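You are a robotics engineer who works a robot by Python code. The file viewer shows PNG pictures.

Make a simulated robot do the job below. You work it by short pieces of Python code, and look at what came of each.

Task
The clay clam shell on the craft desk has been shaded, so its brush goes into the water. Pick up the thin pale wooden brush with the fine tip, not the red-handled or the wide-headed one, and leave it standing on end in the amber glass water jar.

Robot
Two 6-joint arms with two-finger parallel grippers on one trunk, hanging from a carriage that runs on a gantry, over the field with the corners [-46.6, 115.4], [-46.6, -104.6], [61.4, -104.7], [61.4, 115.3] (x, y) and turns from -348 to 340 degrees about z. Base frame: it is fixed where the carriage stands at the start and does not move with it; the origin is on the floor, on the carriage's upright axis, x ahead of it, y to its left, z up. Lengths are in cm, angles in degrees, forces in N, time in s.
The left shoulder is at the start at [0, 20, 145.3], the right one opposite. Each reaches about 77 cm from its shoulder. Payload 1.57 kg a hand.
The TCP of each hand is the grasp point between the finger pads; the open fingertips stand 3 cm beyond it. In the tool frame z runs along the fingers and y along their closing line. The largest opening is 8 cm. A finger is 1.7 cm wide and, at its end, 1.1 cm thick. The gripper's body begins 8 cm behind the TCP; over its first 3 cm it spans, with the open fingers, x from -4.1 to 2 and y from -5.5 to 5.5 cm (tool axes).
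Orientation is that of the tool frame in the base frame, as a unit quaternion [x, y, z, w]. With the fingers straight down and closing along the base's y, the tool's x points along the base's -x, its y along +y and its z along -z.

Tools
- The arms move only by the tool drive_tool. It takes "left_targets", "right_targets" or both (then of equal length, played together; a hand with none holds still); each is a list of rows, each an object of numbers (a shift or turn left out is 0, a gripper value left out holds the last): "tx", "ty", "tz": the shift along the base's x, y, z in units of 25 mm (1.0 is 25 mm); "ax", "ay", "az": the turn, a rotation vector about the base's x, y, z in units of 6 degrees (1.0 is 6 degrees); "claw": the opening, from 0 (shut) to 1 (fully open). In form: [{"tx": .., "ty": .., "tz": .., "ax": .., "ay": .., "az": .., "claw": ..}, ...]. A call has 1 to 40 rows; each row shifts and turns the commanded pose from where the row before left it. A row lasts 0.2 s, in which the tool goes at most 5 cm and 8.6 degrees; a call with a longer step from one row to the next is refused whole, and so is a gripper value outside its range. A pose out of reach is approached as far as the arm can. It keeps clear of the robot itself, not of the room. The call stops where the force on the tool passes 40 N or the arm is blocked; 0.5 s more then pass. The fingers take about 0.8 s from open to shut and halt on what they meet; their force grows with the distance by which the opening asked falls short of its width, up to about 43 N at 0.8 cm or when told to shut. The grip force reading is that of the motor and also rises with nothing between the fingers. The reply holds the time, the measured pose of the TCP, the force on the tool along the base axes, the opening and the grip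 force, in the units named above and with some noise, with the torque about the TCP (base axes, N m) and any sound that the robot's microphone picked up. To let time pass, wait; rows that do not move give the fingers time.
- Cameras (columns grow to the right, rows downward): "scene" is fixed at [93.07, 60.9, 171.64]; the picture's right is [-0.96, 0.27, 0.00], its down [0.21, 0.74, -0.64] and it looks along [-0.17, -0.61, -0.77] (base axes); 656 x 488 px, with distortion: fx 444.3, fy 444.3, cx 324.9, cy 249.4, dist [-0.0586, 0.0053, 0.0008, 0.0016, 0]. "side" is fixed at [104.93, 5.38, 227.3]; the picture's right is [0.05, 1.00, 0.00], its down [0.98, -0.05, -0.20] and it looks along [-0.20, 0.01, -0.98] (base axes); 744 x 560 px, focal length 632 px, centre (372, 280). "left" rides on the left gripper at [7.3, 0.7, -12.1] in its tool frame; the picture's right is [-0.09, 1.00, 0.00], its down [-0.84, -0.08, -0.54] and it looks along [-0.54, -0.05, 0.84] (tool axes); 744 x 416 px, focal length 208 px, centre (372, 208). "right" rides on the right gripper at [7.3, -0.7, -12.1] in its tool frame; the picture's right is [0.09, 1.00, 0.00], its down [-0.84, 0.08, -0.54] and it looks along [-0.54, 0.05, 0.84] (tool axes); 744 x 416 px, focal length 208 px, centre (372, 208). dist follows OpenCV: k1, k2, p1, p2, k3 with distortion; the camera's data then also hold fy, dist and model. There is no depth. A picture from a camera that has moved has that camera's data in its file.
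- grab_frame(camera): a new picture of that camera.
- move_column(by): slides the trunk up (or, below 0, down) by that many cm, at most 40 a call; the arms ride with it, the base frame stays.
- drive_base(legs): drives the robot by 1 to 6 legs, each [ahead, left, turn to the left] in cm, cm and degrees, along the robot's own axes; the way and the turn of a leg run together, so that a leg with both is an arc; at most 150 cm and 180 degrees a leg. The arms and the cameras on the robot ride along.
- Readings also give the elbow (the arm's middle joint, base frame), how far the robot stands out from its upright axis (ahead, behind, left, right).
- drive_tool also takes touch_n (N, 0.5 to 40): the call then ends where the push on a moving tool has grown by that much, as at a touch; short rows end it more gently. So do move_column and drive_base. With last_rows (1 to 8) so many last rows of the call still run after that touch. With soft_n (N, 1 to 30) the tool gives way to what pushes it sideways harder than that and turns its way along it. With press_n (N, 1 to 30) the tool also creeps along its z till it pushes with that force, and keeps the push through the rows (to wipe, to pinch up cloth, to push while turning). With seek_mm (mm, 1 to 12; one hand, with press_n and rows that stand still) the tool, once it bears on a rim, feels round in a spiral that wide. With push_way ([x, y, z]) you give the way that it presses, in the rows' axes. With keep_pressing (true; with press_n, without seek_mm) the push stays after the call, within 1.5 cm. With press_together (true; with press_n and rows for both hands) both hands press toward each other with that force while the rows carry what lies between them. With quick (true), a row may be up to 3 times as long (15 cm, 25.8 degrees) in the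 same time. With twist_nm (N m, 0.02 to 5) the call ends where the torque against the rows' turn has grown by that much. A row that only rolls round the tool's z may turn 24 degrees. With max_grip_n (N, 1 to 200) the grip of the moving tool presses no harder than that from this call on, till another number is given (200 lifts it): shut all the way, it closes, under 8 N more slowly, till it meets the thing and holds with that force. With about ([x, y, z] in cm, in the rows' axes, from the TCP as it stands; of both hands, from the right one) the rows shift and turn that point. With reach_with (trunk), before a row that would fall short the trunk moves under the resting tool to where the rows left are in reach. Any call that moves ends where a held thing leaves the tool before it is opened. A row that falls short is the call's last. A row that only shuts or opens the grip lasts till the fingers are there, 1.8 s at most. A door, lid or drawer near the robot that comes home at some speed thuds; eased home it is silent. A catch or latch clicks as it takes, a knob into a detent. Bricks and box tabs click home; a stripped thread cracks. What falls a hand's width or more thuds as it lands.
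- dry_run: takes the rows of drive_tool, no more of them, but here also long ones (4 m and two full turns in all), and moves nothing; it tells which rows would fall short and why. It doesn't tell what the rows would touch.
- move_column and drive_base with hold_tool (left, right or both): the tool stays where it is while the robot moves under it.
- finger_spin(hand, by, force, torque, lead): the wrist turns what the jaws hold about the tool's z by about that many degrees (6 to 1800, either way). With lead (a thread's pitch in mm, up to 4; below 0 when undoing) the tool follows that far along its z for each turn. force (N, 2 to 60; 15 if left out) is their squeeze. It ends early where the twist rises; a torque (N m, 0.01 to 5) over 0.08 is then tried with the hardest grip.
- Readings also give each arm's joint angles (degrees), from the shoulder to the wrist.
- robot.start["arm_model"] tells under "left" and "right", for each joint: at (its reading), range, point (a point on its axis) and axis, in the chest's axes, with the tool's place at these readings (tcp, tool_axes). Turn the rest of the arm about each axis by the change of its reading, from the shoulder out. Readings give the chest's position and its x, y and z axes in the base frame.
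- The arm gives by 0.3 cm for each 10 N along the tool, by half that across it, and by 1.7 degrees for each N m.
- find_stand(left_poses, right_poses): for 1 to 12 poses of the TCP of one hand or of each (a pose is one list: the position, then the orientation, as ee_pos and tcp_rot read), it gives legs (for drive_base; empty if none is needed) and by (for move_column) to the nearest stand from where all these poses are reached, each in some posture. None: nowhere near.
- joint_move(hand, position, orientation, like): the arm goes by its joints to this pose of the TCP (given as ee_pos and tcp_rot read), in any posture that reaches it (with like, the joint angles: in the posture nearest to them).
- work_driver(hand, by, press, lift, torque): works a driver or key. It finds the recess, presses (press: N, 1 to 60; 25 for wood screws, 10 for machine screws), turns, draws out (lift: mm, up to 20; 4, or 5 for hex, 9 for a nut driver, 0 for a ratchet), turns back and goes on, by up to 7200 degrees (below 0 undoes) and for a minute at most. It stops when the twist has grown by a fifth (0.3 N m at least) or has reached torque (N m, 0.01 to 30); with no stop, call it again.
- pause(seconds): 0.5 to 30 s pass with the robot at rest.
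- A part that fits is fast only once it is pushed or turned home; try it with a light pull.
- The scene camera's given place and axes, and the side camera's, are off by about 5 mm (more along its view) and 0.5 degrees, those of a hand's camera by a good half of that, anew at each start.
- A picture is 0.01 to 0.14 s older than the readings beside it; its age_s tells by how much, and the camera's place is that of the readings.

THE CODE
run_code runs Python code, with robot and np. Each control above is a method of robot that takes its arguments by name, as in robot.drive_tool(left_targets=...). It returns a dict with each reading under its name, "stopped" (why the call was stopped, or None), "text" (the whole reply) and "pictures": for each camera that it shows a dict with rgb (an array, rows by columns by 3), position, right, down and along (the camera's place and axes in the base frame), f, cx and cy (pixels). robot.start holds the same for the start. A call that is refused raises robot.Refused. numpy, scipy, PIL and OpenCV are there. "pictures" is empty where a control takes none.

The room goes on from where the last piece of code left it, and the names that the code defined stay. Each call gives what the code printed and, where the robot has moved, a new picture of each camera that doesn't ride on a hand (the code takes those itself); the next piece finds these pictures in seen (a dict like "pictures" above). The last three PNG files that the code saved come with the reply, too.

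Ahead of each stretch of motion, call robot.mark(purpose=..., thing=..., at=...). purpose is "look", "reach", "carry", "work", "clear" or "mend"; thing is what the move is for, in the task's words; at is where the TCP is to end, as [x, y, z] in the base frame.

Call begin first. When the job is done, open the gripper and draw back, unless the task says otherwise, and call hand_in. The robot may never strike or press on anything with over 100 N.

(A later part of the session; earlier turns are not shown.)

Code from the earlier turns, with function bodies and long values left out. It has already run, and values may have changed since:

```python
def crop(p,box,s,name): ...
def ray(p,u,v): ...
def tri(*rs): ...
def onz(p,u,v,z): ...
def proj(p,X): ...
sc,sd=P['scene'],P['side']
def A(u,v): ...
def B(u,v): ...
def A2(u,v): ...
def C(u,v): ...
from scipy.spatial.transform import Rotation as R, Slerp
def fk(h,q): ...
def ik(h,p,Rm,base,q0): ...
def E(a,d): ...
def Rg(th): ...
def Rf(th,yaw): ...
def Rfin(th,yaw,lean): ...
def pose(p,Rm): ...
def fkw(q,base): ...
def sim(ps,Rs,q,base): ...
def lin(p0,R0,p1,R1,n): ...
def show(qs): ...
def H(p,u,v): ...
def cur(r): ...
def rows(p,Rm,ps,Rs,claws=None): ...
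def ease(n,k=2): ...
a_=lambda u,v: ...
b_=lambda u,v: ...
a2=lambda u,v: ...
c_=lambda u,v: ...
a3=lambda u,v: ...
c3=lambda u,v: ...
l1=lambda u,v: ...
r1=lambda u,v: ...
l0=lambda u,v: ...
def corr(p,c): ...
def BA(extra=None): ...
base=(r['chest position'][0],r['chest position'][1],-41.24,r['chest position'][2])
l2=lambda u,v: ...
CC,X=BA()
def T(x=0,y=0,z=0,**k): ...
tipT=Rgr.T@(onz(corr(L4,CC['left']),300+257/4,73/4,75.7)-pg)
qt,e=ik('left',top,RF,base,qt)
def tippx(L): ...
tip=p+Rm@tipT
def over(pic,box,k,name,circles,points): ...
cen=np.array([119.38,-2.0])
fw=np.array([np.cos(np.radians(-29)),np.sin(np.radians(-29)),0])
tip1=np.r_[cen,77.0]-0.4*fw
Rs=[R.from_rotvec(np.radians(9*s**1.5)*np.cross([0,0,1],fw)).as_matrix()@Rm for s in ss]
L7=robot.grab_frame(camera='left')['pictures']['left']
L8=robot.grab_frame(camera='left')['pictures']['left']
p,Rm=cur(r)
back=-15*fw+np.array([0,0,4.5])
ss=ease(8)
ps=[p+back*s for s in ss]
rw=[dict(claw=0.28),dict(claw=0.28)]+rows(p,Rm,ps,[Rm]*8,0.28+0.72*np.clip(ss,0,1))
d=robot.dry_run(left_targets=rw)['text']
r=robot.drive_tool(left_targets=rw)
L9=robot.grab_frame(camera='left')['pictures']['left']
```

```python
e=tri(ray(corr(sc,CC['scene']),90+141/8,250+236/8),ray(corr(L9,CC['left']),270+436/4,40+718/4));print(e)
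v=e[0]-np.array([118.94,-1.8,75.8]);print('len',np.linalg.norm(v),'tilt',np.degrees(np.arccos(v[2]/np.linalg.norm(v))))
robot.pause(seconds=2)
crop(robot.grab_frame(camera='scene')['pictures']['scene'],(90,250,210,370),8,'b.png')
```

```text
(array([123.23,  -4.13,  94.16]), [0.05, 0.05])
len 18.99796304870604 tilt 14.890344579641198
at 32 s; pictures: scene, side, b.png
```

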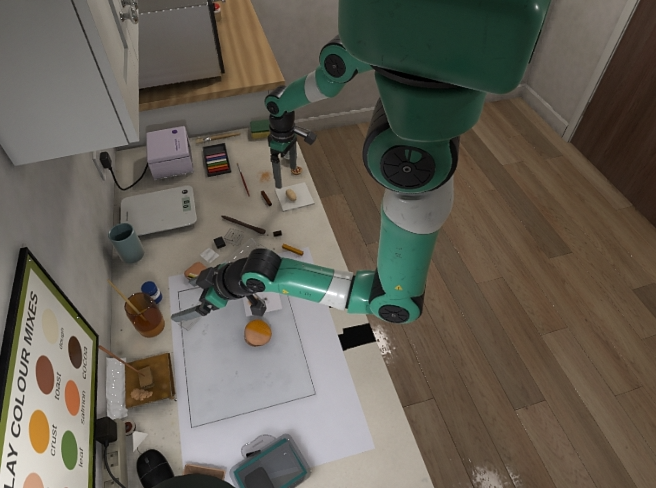

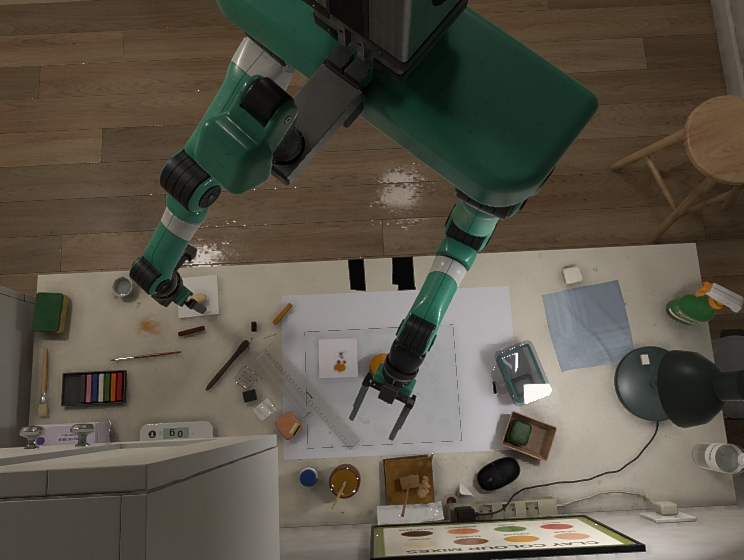

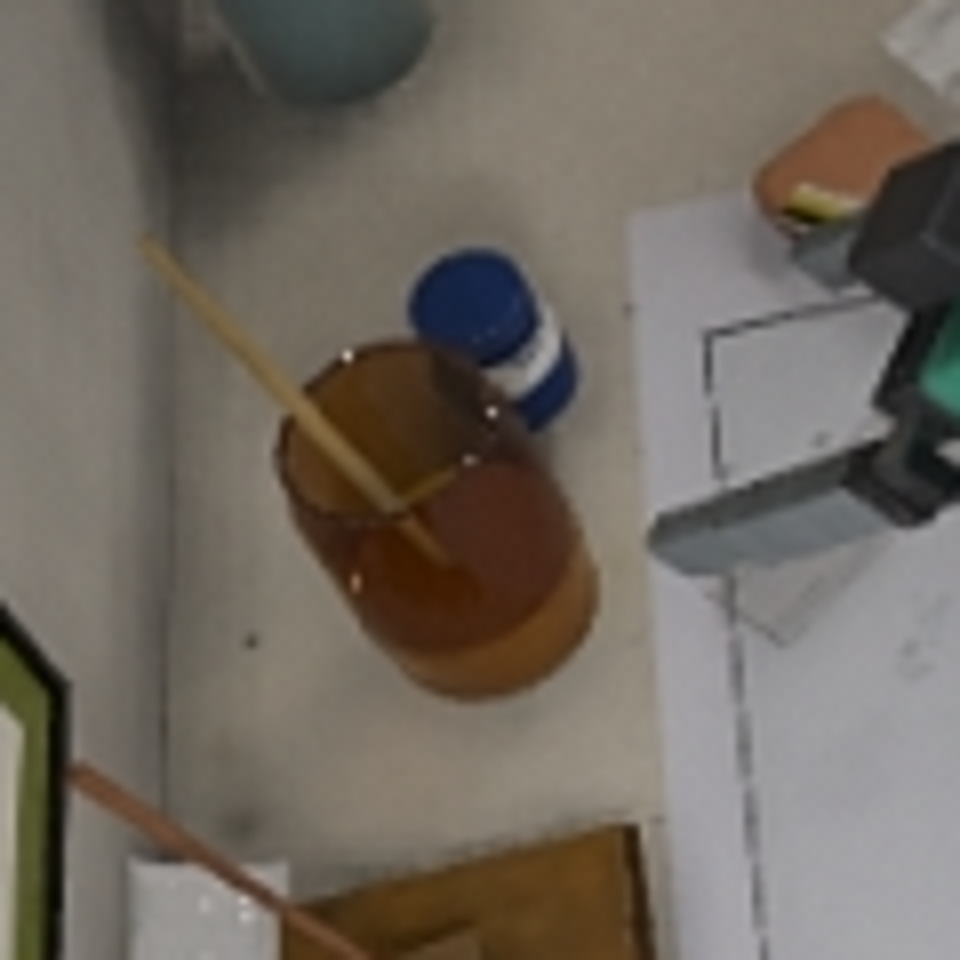

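Request:
hand_in()

```text
Handed in.
```

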